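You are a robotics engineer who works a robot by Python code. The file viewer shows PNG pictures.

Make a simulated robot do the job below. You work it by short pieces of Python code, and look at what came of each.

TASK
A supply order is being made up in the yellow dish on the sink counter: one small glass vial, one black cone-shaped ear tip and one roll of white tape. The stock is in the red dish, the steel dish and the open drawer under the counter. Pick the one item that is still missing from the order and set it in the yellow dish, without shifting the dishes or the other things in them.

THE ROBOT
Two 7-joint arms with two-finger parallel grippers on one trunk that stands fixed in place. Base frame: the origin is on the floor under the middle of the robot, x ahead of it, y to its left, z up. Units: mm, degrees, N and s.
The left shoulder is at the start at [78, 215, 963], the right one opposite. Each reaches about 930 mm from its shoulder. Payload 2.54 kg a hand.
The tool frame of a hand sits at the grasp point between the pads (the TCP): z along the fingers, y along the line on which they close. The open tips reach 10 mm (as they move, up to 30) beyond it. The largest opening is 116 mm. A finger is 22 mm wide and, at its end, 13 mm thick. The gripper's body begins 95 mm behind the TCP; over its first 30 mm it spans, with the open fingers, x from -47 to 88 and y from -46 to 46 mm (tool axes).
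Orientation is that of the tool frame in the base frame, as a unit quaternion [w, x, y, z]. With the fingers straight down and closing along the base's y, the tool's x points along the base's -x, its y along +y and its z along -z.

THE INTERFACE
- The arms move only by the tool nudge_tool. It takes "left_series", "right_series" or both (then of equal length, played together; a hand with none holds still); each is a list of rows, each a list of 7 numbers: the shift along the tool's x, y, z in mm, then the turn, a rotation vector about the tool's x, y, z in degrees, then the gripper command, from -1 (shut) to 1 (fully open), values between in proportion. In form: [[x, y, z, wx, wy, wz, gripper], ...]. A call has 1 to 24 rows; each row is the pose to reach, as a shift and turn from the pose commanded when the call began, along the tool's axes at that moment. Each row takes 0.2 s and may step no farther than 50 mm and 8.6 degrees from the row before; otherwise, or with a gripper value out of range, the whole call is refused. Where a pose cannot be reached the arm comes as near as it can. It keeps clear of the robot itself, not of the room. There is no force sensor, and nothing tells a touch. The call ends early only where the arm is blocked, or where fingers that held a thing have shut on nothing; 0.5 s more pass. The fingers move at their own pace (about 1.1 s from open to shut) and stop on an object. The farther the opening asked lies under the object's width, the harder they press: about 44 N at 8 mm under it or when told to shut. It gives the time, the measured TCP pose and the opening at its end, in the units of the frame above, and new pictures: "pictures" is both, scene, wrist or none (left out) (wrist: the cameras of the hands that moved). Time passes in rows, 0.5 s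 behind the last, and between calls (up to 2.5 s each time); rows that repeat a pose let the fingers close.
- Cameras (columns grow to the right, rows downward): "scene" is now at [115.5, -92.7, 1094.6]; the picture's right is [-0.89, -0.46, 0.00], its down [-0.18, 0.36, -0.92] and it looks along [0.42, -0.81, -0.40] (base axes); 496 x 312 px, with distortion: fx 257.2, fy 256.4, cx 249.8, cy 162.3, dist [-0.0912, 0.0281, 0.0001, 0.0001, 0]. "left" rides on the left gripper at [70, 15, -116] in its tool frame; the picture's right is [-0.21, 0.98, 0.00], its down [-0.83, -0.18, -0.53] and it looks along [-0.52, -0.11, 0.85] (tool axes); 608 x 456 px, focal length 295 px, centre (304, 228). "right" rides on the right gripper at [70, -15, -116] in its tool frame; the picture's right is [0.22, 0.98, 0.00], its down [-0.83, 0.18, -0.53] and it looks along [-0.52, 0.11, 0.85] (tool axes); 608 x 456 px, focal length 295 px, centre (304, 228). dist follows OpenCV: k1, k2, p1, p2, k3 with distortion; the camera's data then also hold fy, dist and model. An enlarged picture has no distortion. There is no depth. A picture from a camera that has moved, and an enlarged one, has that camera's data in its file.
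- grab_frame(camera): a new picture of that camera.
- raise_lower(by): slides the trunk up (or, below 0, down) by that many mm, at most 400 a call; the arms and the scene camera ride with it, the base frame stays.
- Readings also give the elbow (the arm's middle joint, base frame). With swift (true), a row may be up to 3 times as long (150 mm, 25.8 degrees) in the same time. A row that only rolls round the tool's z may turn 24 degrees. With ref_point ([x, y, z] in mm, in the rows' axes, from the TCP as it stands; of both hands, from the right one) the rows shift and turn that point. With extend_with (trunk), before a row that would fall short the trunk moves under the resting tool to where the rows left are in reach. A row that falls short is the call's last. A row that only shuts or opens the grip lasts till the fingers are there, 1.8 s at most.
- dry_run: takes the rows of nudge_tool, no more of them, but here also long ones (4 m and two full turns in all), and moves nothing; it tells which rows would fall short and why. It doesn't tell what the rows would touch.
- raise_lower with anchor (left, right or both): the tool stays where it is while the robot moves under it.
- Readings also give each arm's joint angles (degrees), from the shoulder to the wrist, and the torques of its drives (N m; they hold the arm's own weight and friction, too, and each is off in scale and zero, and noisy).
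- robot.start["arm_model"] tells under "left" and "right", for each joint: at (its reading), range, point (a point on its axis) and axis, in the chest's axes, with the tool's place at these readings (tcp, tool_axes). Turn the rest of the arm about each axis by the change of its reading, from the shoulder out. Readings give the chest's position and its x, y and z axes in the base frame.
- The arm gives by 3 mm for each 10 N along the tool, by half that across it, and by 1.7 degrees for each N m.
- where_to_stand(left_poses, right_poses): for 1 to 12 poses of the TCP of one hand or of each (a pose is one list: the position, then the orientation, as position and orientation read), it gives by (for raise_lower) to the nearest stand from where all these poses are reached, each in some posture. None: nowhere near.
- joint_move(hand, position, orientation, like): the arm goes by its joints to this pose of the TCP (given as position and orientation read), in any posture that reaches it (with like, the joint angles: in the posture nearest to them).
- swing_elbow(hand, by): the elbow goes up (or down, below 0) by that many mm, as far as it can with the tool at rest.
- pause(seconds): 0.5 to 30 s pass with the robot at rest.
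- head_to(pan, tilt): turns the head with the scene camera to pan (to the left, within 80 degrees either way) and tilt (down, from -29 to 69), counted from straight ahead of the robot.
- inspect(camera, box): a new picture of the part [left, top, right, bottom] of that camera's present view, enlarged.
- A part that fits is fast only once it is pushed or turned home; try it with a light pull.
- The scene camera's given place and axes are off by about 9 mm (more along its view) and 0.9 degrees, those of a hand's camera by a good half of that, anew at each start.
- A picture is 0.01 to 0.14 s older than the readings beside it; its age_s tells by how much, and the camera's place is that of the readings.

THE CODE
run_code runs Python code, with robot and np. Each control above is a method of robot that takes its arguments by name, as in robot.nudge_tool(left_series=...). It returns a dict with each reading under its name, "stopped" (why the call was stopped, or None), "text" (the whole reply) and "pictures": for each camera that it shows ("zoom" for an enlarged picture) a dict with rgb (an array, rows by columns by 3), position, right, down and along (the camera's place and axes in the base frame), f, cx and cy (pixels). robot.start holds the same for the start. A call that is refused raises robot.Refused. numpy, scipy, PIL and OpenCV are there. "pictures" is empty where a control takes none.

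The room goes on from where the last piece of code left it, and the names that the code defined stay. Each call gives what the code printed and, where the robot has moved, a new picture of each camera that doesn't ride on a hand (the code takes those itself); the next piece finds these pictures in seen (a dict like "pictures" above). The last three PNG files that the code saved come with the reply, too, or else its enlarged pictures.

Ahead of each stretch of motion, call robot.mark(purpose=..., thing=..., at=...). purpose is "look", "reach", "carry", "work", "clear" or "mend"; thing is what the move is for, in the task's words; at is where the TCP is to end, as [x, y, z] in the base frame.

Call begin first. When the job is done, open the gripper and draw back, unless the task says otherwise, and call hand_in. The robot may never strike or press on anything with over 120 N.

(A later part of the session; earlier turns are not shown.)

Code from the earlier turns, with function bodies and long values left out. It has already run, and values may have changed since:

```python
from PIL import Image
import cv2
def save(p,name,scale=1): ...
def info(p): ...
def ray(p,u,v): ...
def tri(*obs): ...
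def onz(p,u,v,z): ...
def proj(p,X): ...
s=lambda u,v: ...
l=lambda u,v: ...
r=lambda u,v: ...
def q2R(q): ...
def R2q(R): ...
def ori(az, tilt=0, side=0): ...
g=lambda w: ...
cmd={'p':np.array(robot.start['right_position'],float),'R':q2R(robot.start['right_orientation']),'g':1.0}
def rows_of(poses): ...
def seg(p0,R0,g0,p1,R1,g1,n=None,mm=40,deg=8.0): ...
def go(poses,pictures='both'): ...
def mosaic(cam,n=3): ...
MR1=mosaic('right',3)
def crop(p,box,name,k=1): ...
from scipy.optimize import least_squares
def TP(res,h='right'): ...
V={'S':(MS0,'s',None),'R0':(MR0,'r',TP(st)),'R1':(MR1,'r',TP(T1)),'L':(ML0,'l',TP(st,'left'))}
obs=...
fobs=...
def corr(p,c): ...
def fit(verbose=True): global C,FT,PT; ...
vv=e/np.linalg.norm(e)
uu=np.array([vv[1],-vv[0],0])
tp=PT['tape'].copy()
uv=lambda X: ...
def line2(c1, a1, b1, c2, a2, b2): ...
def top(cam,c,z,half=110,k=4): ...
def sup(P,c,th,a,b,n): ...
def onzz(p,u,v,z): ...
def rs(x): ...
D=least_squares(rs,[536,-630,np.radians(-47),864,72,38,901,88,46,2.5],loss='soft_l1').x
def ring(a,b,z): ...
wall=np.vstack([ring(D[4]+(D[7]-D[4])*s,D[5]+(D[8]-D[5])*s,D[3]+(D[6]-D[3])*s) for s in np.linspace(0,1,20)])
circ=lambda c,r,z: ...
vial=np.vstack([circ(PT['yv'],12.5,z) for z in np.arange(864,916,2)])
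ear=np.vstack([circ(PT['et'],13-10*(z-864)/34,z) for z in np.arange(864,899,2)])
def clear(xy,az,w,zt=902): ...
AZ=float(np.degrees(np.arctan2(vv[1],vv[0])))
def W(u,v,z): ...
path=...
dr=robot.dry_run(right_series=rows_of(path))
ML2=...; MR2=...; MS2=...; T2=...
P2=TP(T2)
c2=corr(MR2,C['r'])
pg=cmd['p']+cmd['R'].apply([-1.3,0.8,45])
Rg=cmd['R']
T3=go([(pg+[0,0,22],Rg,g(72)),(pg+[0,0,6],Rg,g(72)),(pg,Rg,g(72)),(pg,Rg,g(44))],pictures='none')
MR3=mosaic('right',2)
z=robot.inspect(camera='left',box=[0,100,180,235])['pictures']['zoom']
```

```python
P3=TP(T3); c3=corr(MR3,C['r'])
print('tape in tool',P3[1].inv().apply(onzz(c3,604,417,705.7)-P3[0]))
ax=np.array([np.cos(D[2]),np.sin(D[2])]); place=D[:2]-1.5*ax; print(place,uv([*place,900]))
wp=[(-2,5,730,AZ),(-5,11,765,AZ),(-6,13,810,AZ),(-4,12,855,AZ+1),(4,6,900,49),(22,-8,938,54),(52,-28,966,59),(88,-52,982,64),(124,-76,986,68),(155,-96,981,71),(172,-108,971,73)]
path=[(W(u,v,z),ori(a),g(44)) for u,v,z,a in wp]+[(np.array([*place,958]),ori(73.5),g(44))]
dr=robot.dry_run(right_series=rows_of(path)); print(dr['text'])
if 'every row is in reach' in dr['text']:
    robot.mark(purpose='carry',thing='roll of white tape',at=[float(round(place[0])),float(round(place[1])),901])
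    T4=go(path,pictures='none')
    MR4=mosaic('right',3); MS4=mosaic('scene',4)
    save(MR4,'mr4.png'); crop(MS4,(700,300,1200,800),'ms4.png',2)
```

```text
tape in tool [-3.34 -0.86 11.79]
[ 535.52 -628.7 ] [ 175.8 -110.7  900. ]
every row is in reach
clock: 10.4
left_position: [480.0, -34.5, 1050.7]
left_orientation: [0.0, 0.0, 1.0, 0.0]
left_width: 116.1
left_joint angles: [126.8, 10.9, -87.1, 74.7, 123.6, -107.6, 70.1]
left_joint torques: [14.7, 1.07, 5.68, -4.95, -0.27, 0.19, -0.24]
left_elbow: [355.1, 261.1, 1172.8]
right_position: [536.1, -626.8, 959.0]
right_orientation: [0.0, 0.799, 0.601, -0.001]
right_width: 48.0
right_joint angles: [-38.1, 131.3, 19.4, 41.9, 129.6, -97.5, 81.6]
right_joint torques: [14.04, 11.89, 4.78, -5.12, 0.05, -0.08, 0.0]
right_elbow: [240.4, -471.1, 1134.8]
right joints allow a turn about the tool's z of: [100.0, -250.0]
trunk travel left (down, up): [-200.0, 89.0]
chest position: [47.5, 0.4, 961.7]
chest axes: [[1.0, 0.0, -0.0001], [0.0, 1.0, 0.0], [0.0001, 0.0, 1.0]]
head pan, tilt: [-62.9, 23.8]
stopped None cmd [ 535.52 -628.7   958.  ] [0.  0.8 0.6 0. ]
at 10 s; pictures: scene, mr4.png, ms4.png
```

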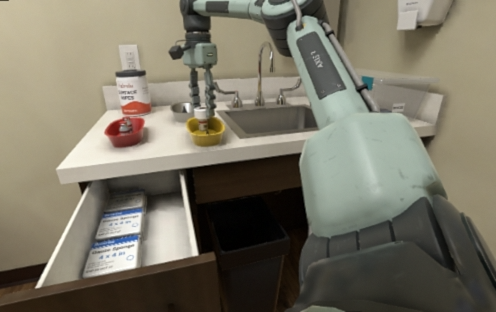

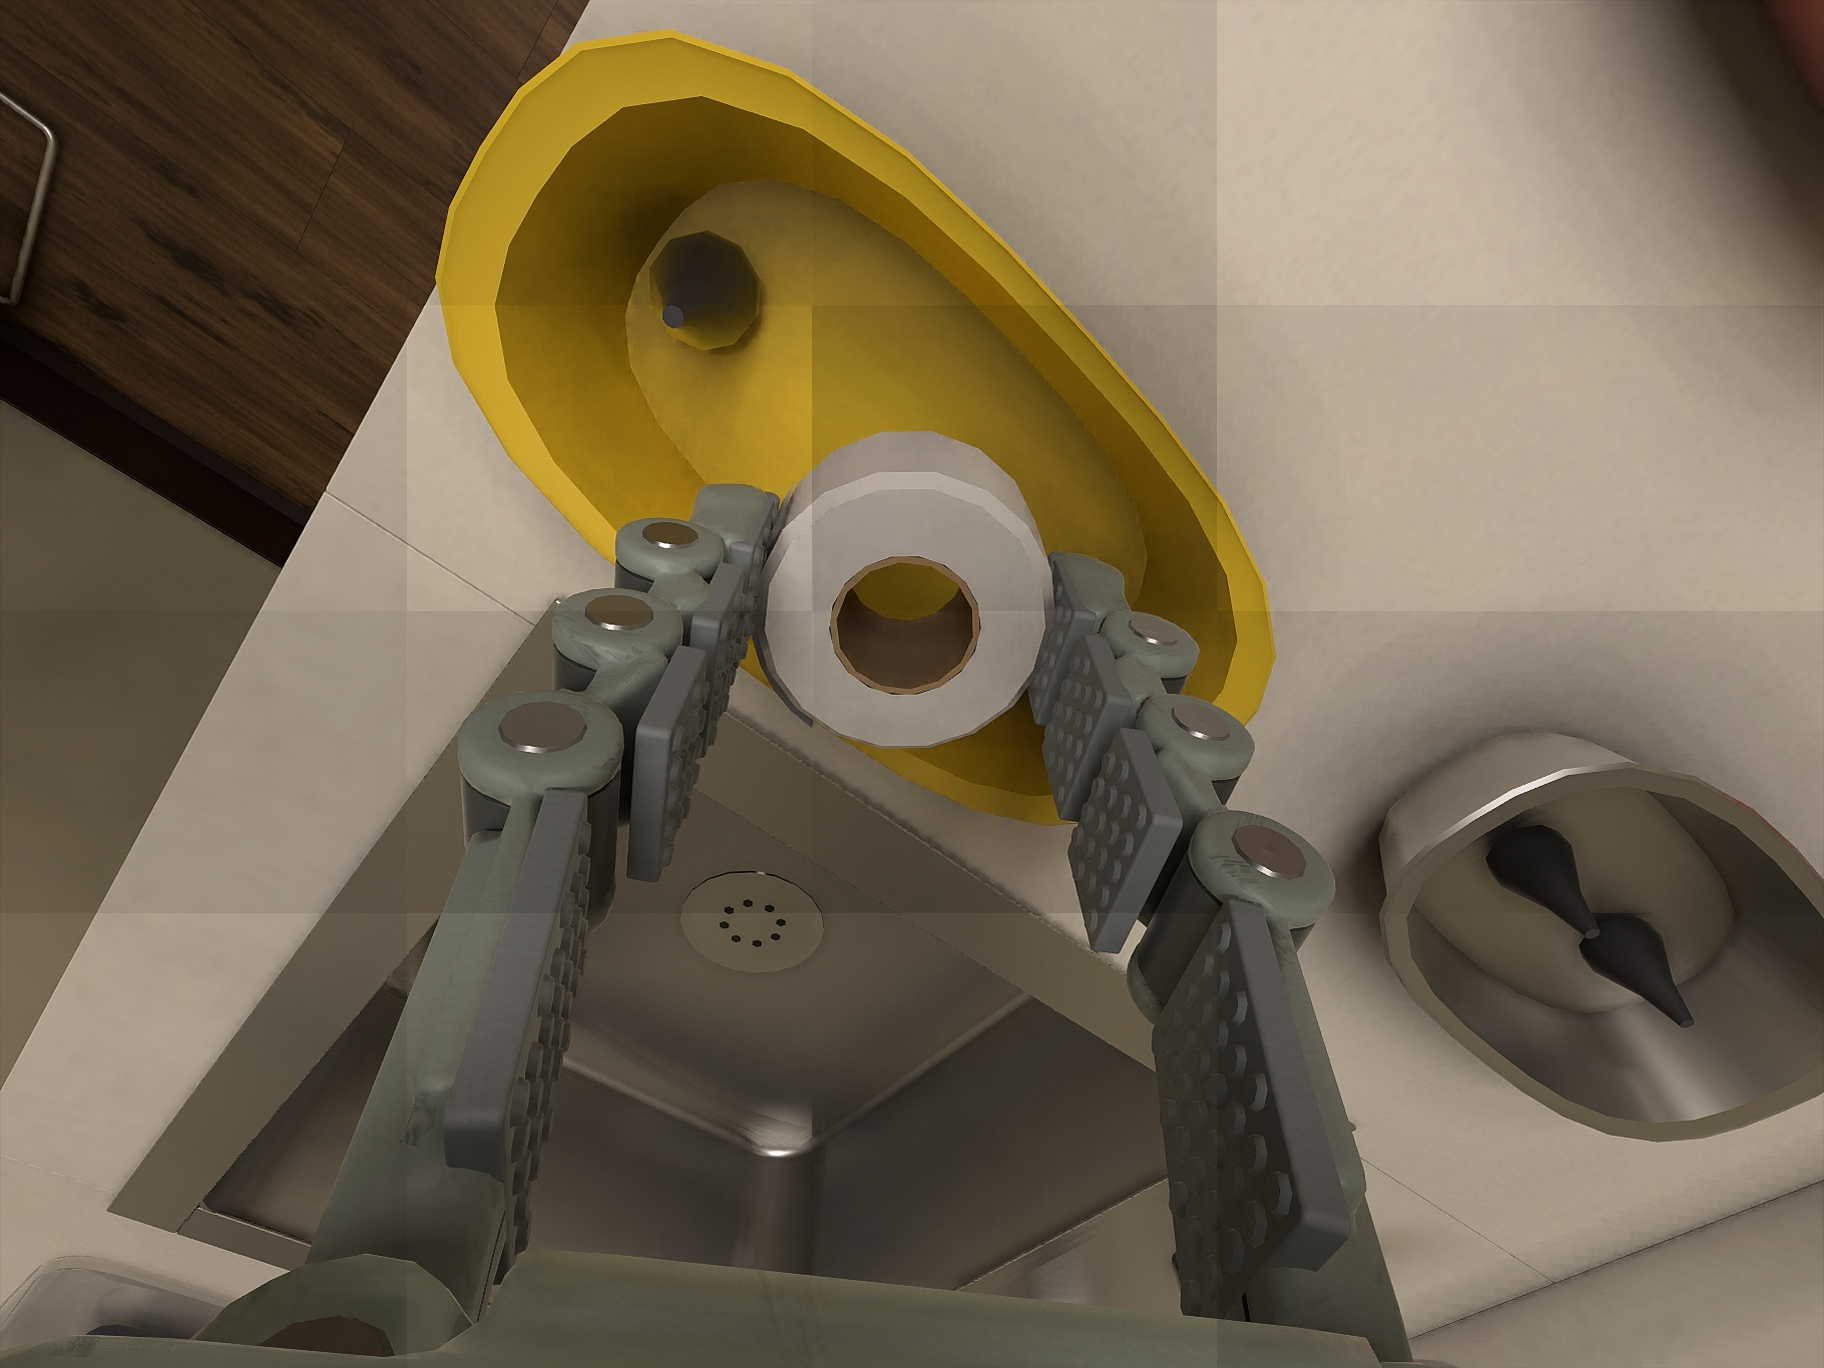

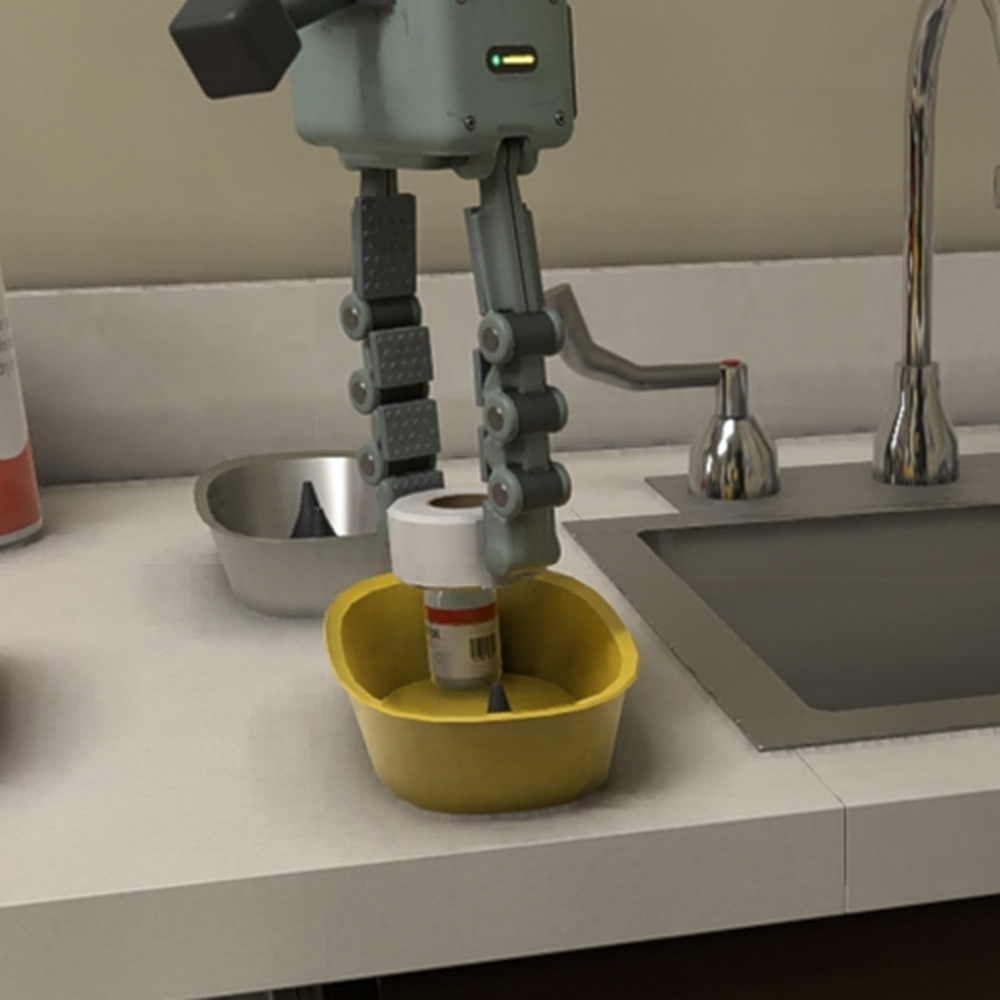

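```python
P4=TP(T4); c4=corr(MR4,C['r']); s4=corr(MS4,C['s'])
print('ear top',onz(c4,673,316,897.5),'base',onz(c4,705,290,863.5),'model',PT['et'], 'r',np.linalg.norm(onzz(c4,761,290,863.5)-onzz(c4,650,290,863.5))/2)
print('seam',onz(c4,325,491,861.2),PT['seamt'],'sink',onz(c4,558,597,863),PT['sink'])
print('ear tri',tri((c4,673,316),(s4,700+498/2,300+683/2)))
rim4=[(c4,u,v) for u,v in [(702,97),(622,108),(572,147),(510,243),(496,305),(509,380),(556,462),(613,532),(811,130),(917,208),(1010,295),(1100,390),(1180,487),(1225,570),(1238,635),(1222,695),(1020,795),(945,777)]]
fl4=[(c4,u,v) for u,v in [(626,325),(636,272),(680,212),(720,185),(775,180),(835,199),(905,245),(970,305),(1040,380),(1100,455),(1137,520),(1146,570),(638,375),(668,435),(703,483)]]
def rs4(x):
    c=x[:2];th=x[2]
    return np.r_[sup(np.array([onzz(*a,x[3]) for a in fl4]),c,th,D[4],D[5],D[9]),sup(np.array([onzz(*a,x[4]) for a in rim4]),c,th,D[7],D[8],D[9])]
D4=least_squares(rs4,[D[0],D[1],D[2],D[3],D[6]],loss='soft_l1').x; print(D4,np.degrees(D4[2]),rs4(D4).std(),D)
# finger caps in tool frame from both cameras
for a,b in [((669,534),(499,493)),((1153,629),(368,464)),((618,612),(494,417)),((1200,721),(359,391))]:
    X,e=tri((c4,*a),(s4,700+b[0]/2,300+b[1]/2)); print(P4[1].inv().apply(X-P4[0]),e)
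im=MR4['rgb'].copy()
for O,col in ((wall[:720:6],(255,0,0)),(wall[-720::6],(0,0,255)),(vial[:120:4],(255,0,255)),(vial[-120::4],(255,0,255)),(ear[:120:4],(0,255,0))):
    for X in O: cv2.circle(im,tuple(int(a) for a in proj(c4,X)),2,col,-1)
Image.fromarray(im[:900,400:1400]).save('ov.png')
z=robot.inspect(camera='scene',box=[170,98,242,150])['pictures']['zoom']; save(z,'s4.png',2.5); Z4=corr(z,C['s'])
```

```text
ear top [ 496.6 -586.1  897.5] base [ 495.7 -586.4  863.5] model [ 497.36 -587.37  897.52] r 12.134872611942317
seam [ 392.  -625.9  861.2] [ 391.43 -625.92  861.21] sink [ 442.5 -657.8  863. ] [ 441.28 -658.71  863.11]
ear tri (array([ 496.5, -586.2,  898.6]), [0.4, 0.4])
[ 536.11 -628.98   -0.83  863.06  899.47] -47.67834627900177 0.7027131254494651 [ 536.53 -629.8    -0.83  862.69   71.85   37.82  897.24   86.05   45.48    2.79]
[ 11.2  -35.49   4.12] [0.0, 0.0]
[10.51 37.46  4.94] [0.3, 0.3]
[ 11.15 -35.93 -19.87] [0.1, 0.1]
[ 10.47  38.16 -19.46] [0.1, 0.1]
at 10 s; pictures: ov.png, s4.png
```

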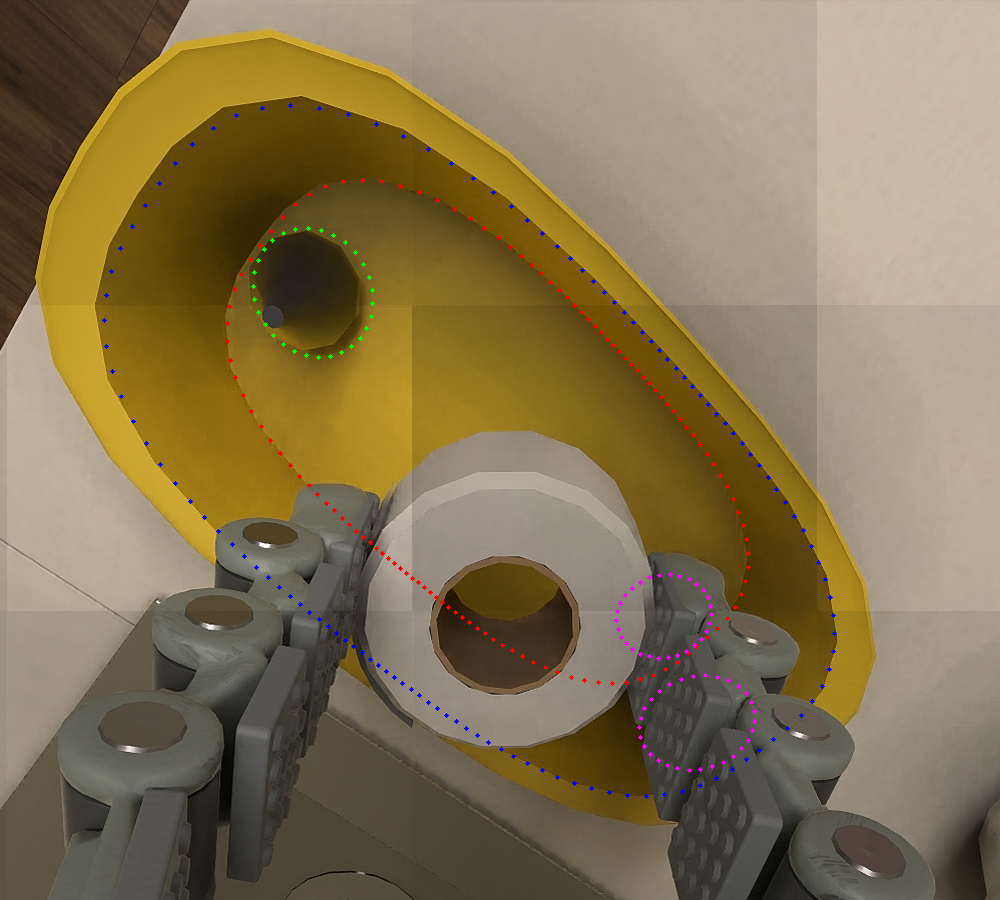

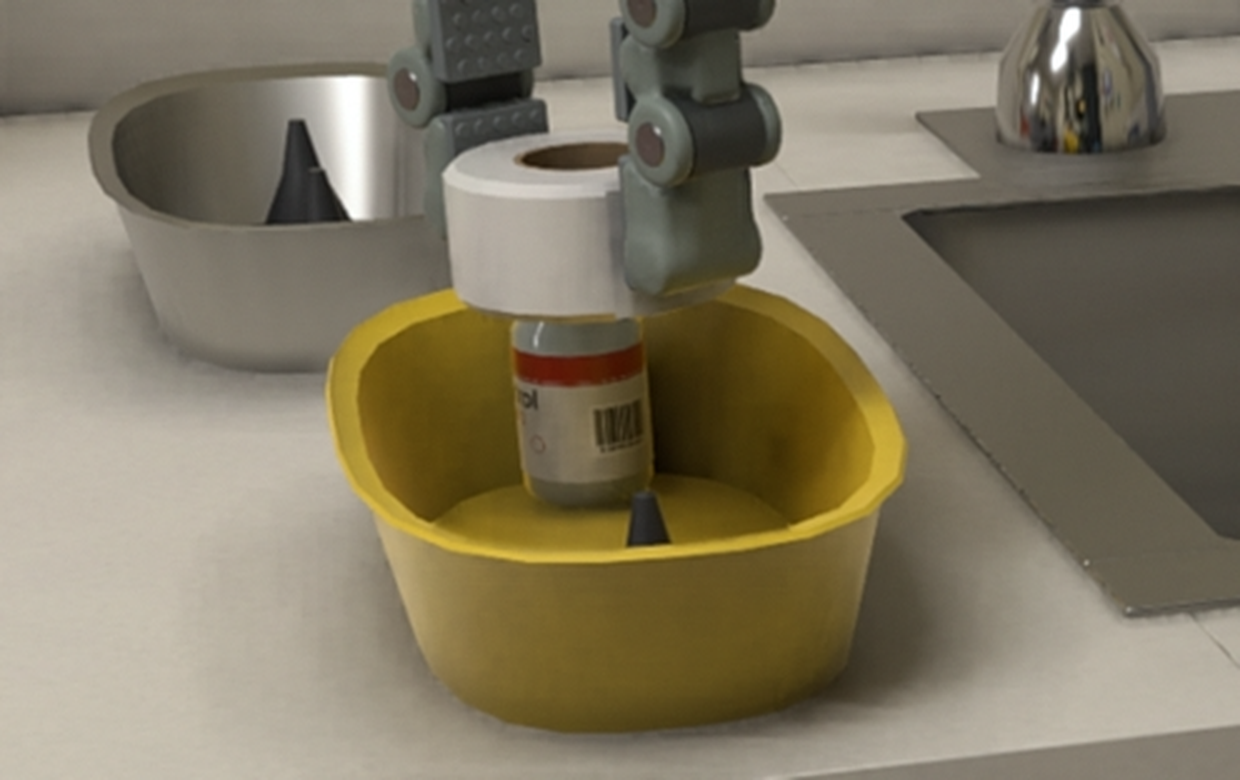

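```python
best=[]
nrm=np.array([-ax[1],ax[0]])
for az in (71,72,73,74,75):
    for a in (-6,-4,-3,-2,-1,0):
        for b in (-1,0,0.5,1,2):
            xy=D[:2]+a*ax+b*nrm; c=clear(xy,az,57,901); c0=clear(xy,az,48,901)
            best.append((min(c+c0),az,a,b,[float(k) for k in c]))
best.sort(reverse=True); print(best[:6])
_,az,a,b,_=best[0]
tgt=D[:2]+a*ax+b*nrm+np.array([-0.5,1.0])
sh=np.array([*(tgt-P4[0][:2]),-58.0]); print(tgt,sh)
pp=cmd['p']+sh; Rp=ori(az-0.3)
if np.hypot(*sh[:2])<6:
    robot.mark(purpose='carry',thing='roll of white tape',at=[float(k) for k in pp.round()])
    T5=go([(pp+[0,0,h],Rp,g(44)) for h in (50,36,22,10,3,0)],pictures='none')
    MR5=mosaic('right',3); crop(MR5,(300,0,1500,1100),'mr5.png')
    z=robot.inspect(camera='scene',box=[170,98,242,150])['pictures']['zoom']; save(z,'s5.png',2.5); Z5=corr(z,C['s'])
```

```text
[(np.float64(5.4), 72, -2, 0.5, [5.8, 5.4, 5.9]), (np.float64(5.4), 72, -3, 0, [5.5, 5.5, 5.4]), (np.float64(5.3), 73, -1, 0, [5.3, 5.3, 7.5]), (np.float64(5.3), 73, -3, 0.5, [5.3, 6.8, 5.7]), (np.float64(5.3), 72, -2, 1, [5.3, 5.8, 5.6]), (np.float64(5.2), 73, -2, 0.5, [5.2, 6.3, 6.5])]
[ 535.05 -626.99] [ -1.05  -0.19 -58.  ]
clock: 11.7
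left_position: [479.4, -34.1, 1051.1]
left_orientation: [0.0, 0.0, 1.0, 0.0]
left_width: 116.1
left_joint angles: [126.8, 10.9, -87.1, 74.7, 123.6, -107.6, 70.2]
left_joint torques: [14.9, 1.85, 5.68, -5.04, -0.35, 0.34, -0.19]
left_elbow: [355.1, 261.1, 1172.8]
right_position: [535.5, -628.6, 904.0]
right_orientation: [0.001, 0.81, 0.587, 0.001]
right_width: 48.0
right_joint angles: [-37.3, 127.0, 18.1, 50.8, 127.6, -90.4, 87.1]
right_joint torques: [10.62, 10.81, 4.53, -3.23, 0.12, -0.05, -0.02]
right_elbow: [222.6, -489.3, 1123.9]
right joints allow a turn about the tool's z of: [90.0, -260.0]
trunk travel left (down, up): [-200.0, 89.0]
chest position: [47.0, 0.8, 961.9]
chest axes: [[1.0, 0.0, 0.0006], [0.0, 1.0, -0.0006], [-0.0006, 0.0006, 1.0]]
head pan, tilt: [-62.9, 23.8]
stopped None cmd [ 534.47 -628.89  900.  ] [0.   0.81 0.59 0.  ]
at 12 s; pictures: scene, mr5.png, s5.png
```

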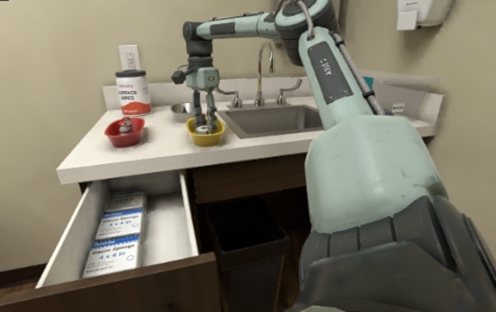

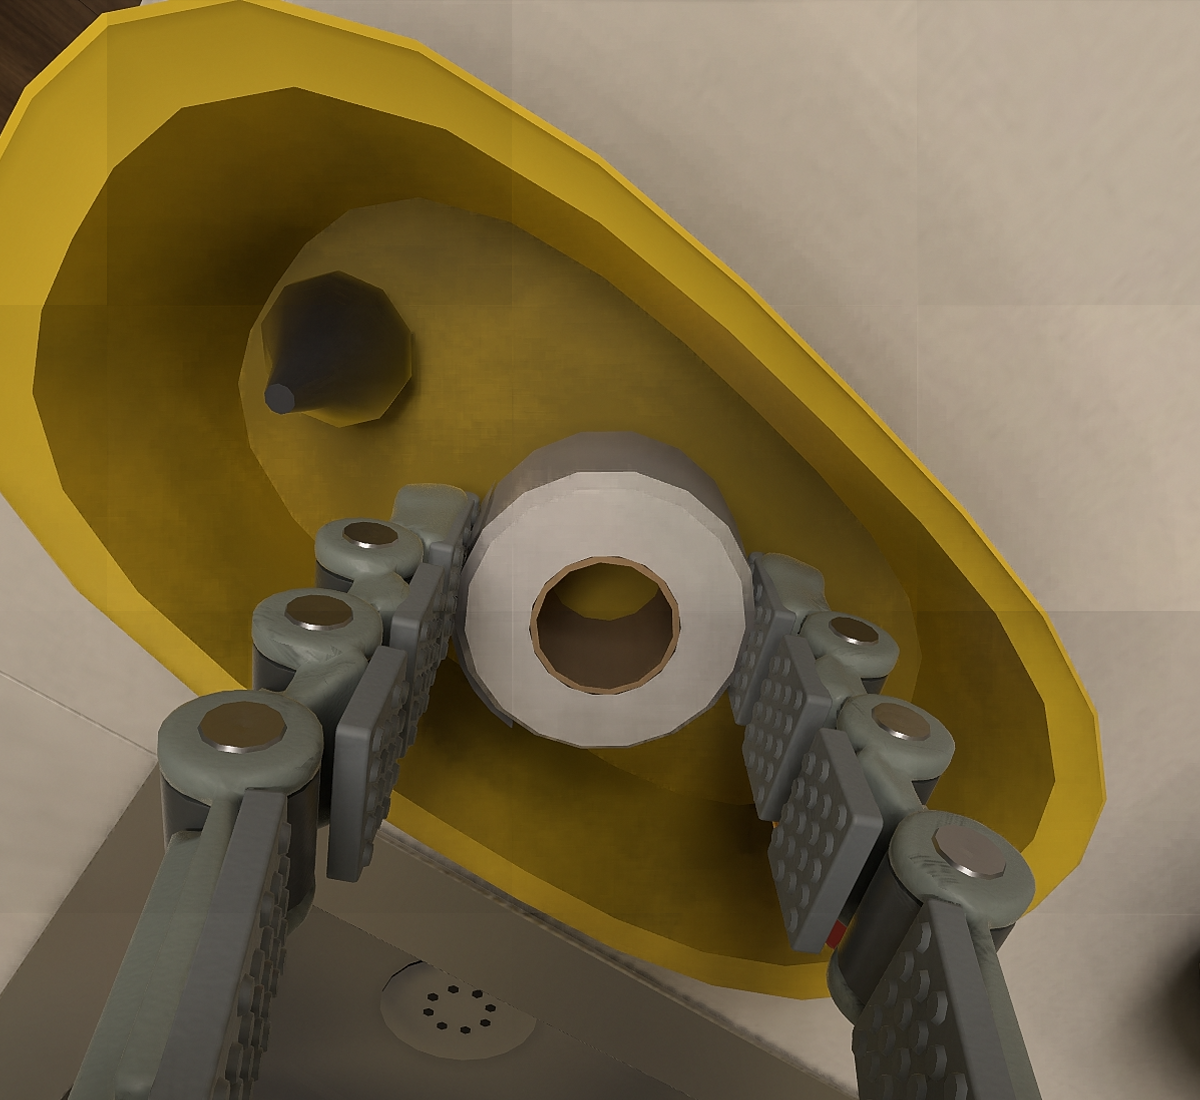

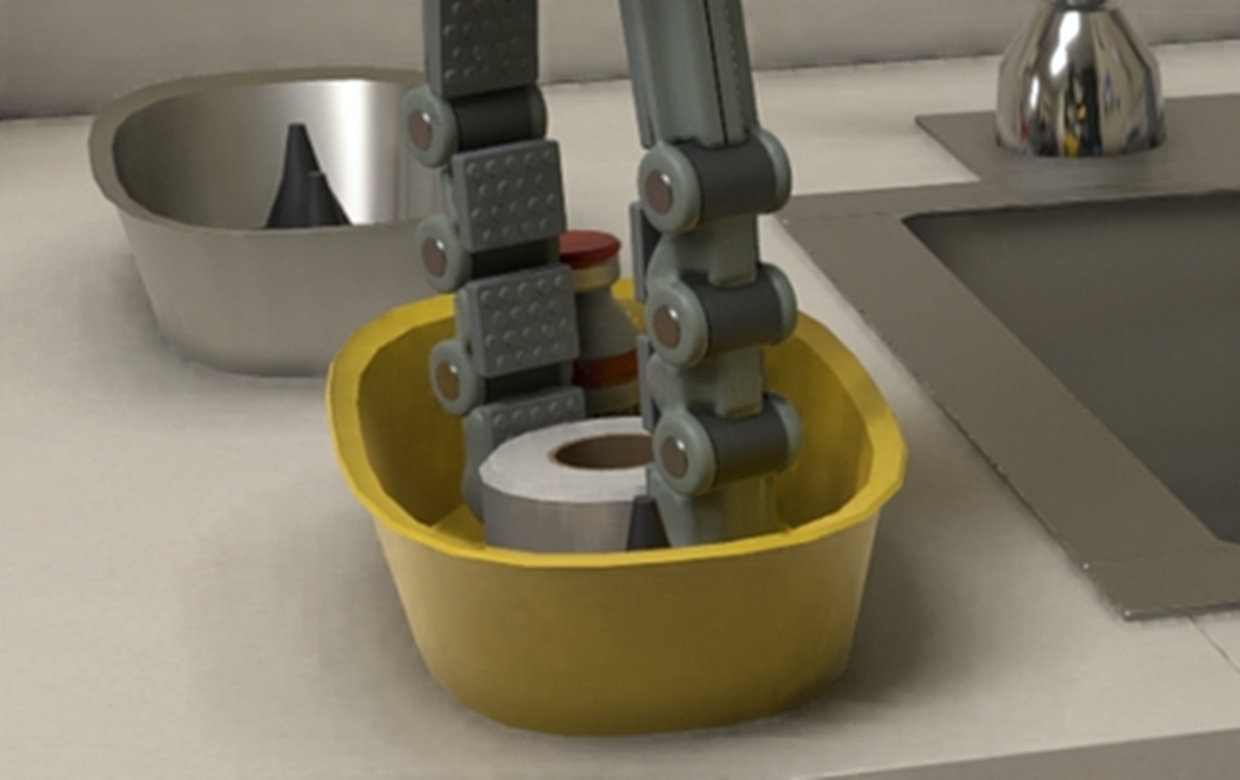

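```python
print('vial cap expected at',proj(Z5,PT['yv'])*2.5)
pe=np.array([485,-545,1045.])
robot.mark(purpose='clear',thing='roll of white tape',at=[float(k) for k in pe])
up=lambda h:pp+[0,0,h]
path=[(up(2.5),Rp,g(44)),(up(2.5),Rp,g(57)),(up(12),Rp,g(57)),(up(35),Rp,g(57)),(up(70),Rp,g(57)),(pp+[-8,13,103],Rp,g(75)),(pp+[-25,42,128],Rp,1.0),(pp+[-42,70,141],Rp,1.0),(pe,Rp,1.0)]
T6=go(path,pictures='none')
MR6=mosaic('right',3); save(MR6,'mr6.png')
z=robot.inspect(camera='scene',box=[170,98,242,150])['pictures']['zoom']; save(z,'s6.png',2.5); Z6=corr(z,C['s'])
c6=corr(MR6,C['r'])
print('expected in hand view: vial',proj(c6,PT['yv']),'ear',proj(c6,PT['et']),'red vials',proj(c6,PT['rv1']),proj(c6,PT['rv2']))
print('expected in scene zoom: vial',proj(Z6,PT['yv'])*2.5,'ear',proj(Z6,PT['et'])*2.5)
```

```text
vial cap expected at [567.47 246.28]
clock: 14.5
left_position: [479.8, -34.6, 1050.6]
left_orientation: [0.0, 0.0, 1.0, 0.0]
left_width: 116.1
left_joint angles: [126.8, 10.9, -87.2, 74.8, 123.6, -107.6, 70.2]
left_joint torques: [15.73, 2.16, 6.0, -5.02, -0.28, 0.19, -0.24]
left_elbow: [355.1, 261.1, 1172.8]
right_position: [484.9, -543.4, 1044.9]
right_orientation: [0.001, 0.81, 0.587, -0.001]
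right_width: 115.6
right_joint angles: [-16.4, 132.8, 15.7, 62.4, 129.1, -103.2, 97.6]
right_joint torques: [11.22, 12.11, 5.88, -5.16, -0.03, -0.03, -0.03]
right_elbow: [168.2, -466.7, 1191.9]
right joints allow a turn about the tool's z of: [80.0, -270.0]
trunk travel left (down, up): [-200.0, 89.0]
chest position: [47.4, 0.4, 962.0]
chest axes: [[1.0, 0.0, 0.0], [0.0, 1.0, 0.0], [0.0, 0.0, 1.0]]
head pan, tilt: [-62.9, 23.8]
stopped None cmd [ 485. -545. 1045.] [0.   0.81 0.59 0.  ]
expected in hand view: vial [1213.12  763.54] ear [967.44 536.13] red vials [1867.05  146.49] [1963.07  319.44]
expected in scene zoom: vial [568.17 243.77] ear [644.85 497.6 ]
at 15 s; pictures: scene, mr6.png, s6.png
```

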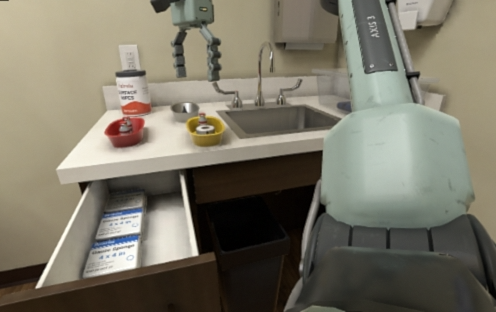

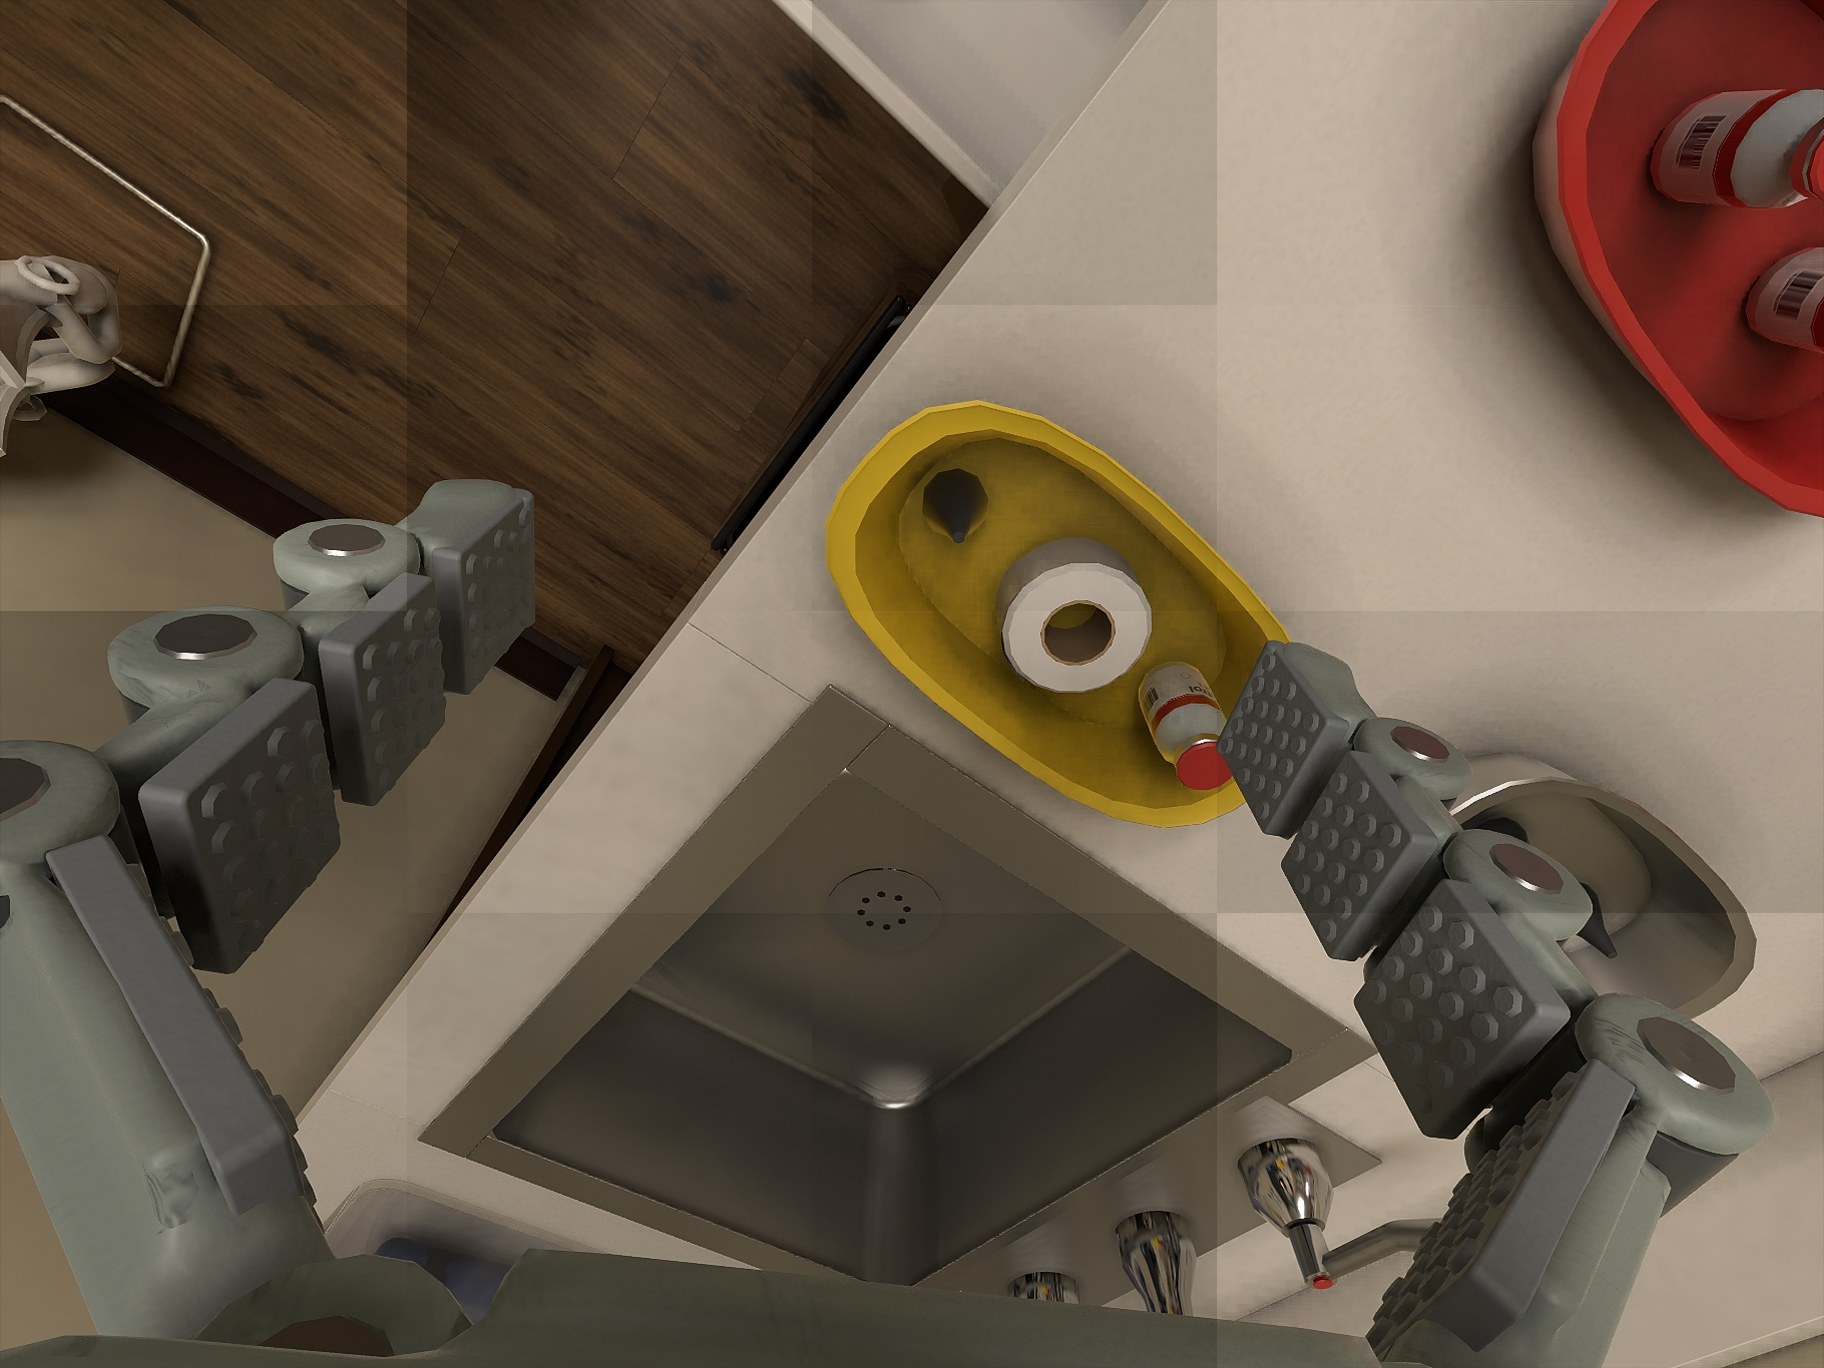

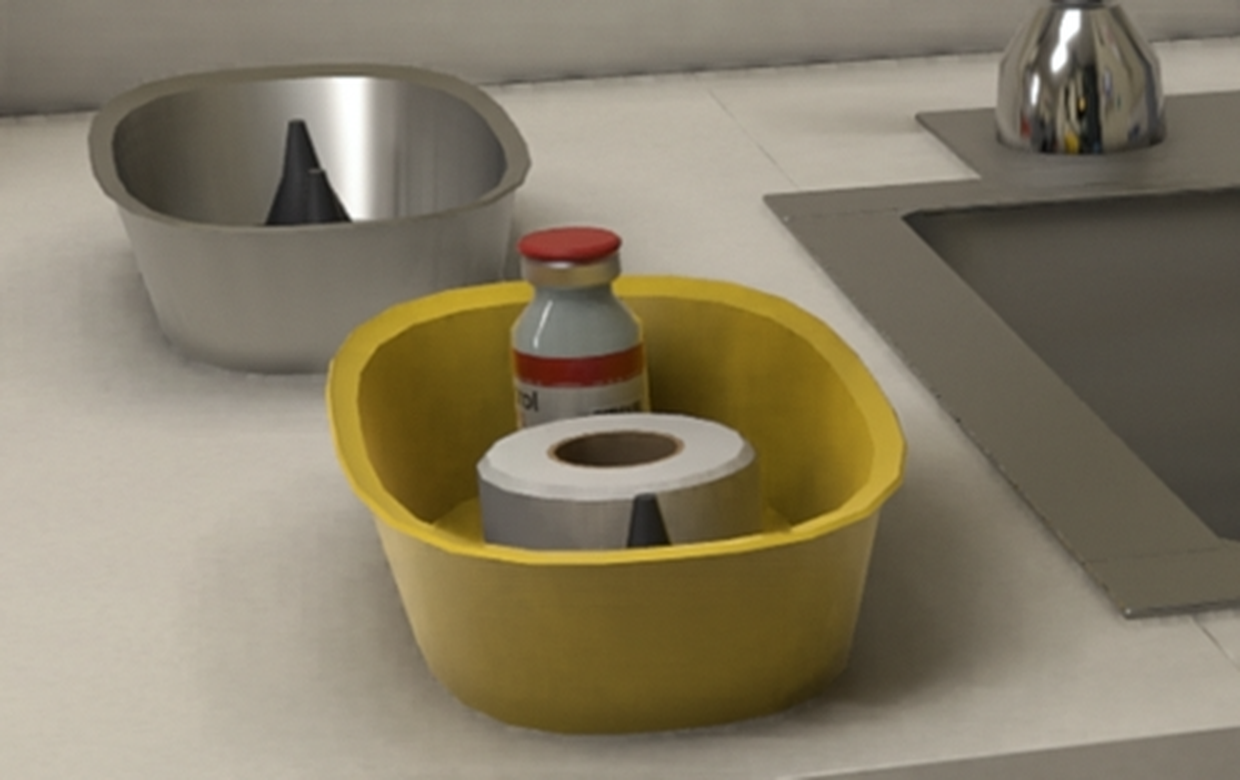

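Request:
hand_in()

```text
Handed in.
```

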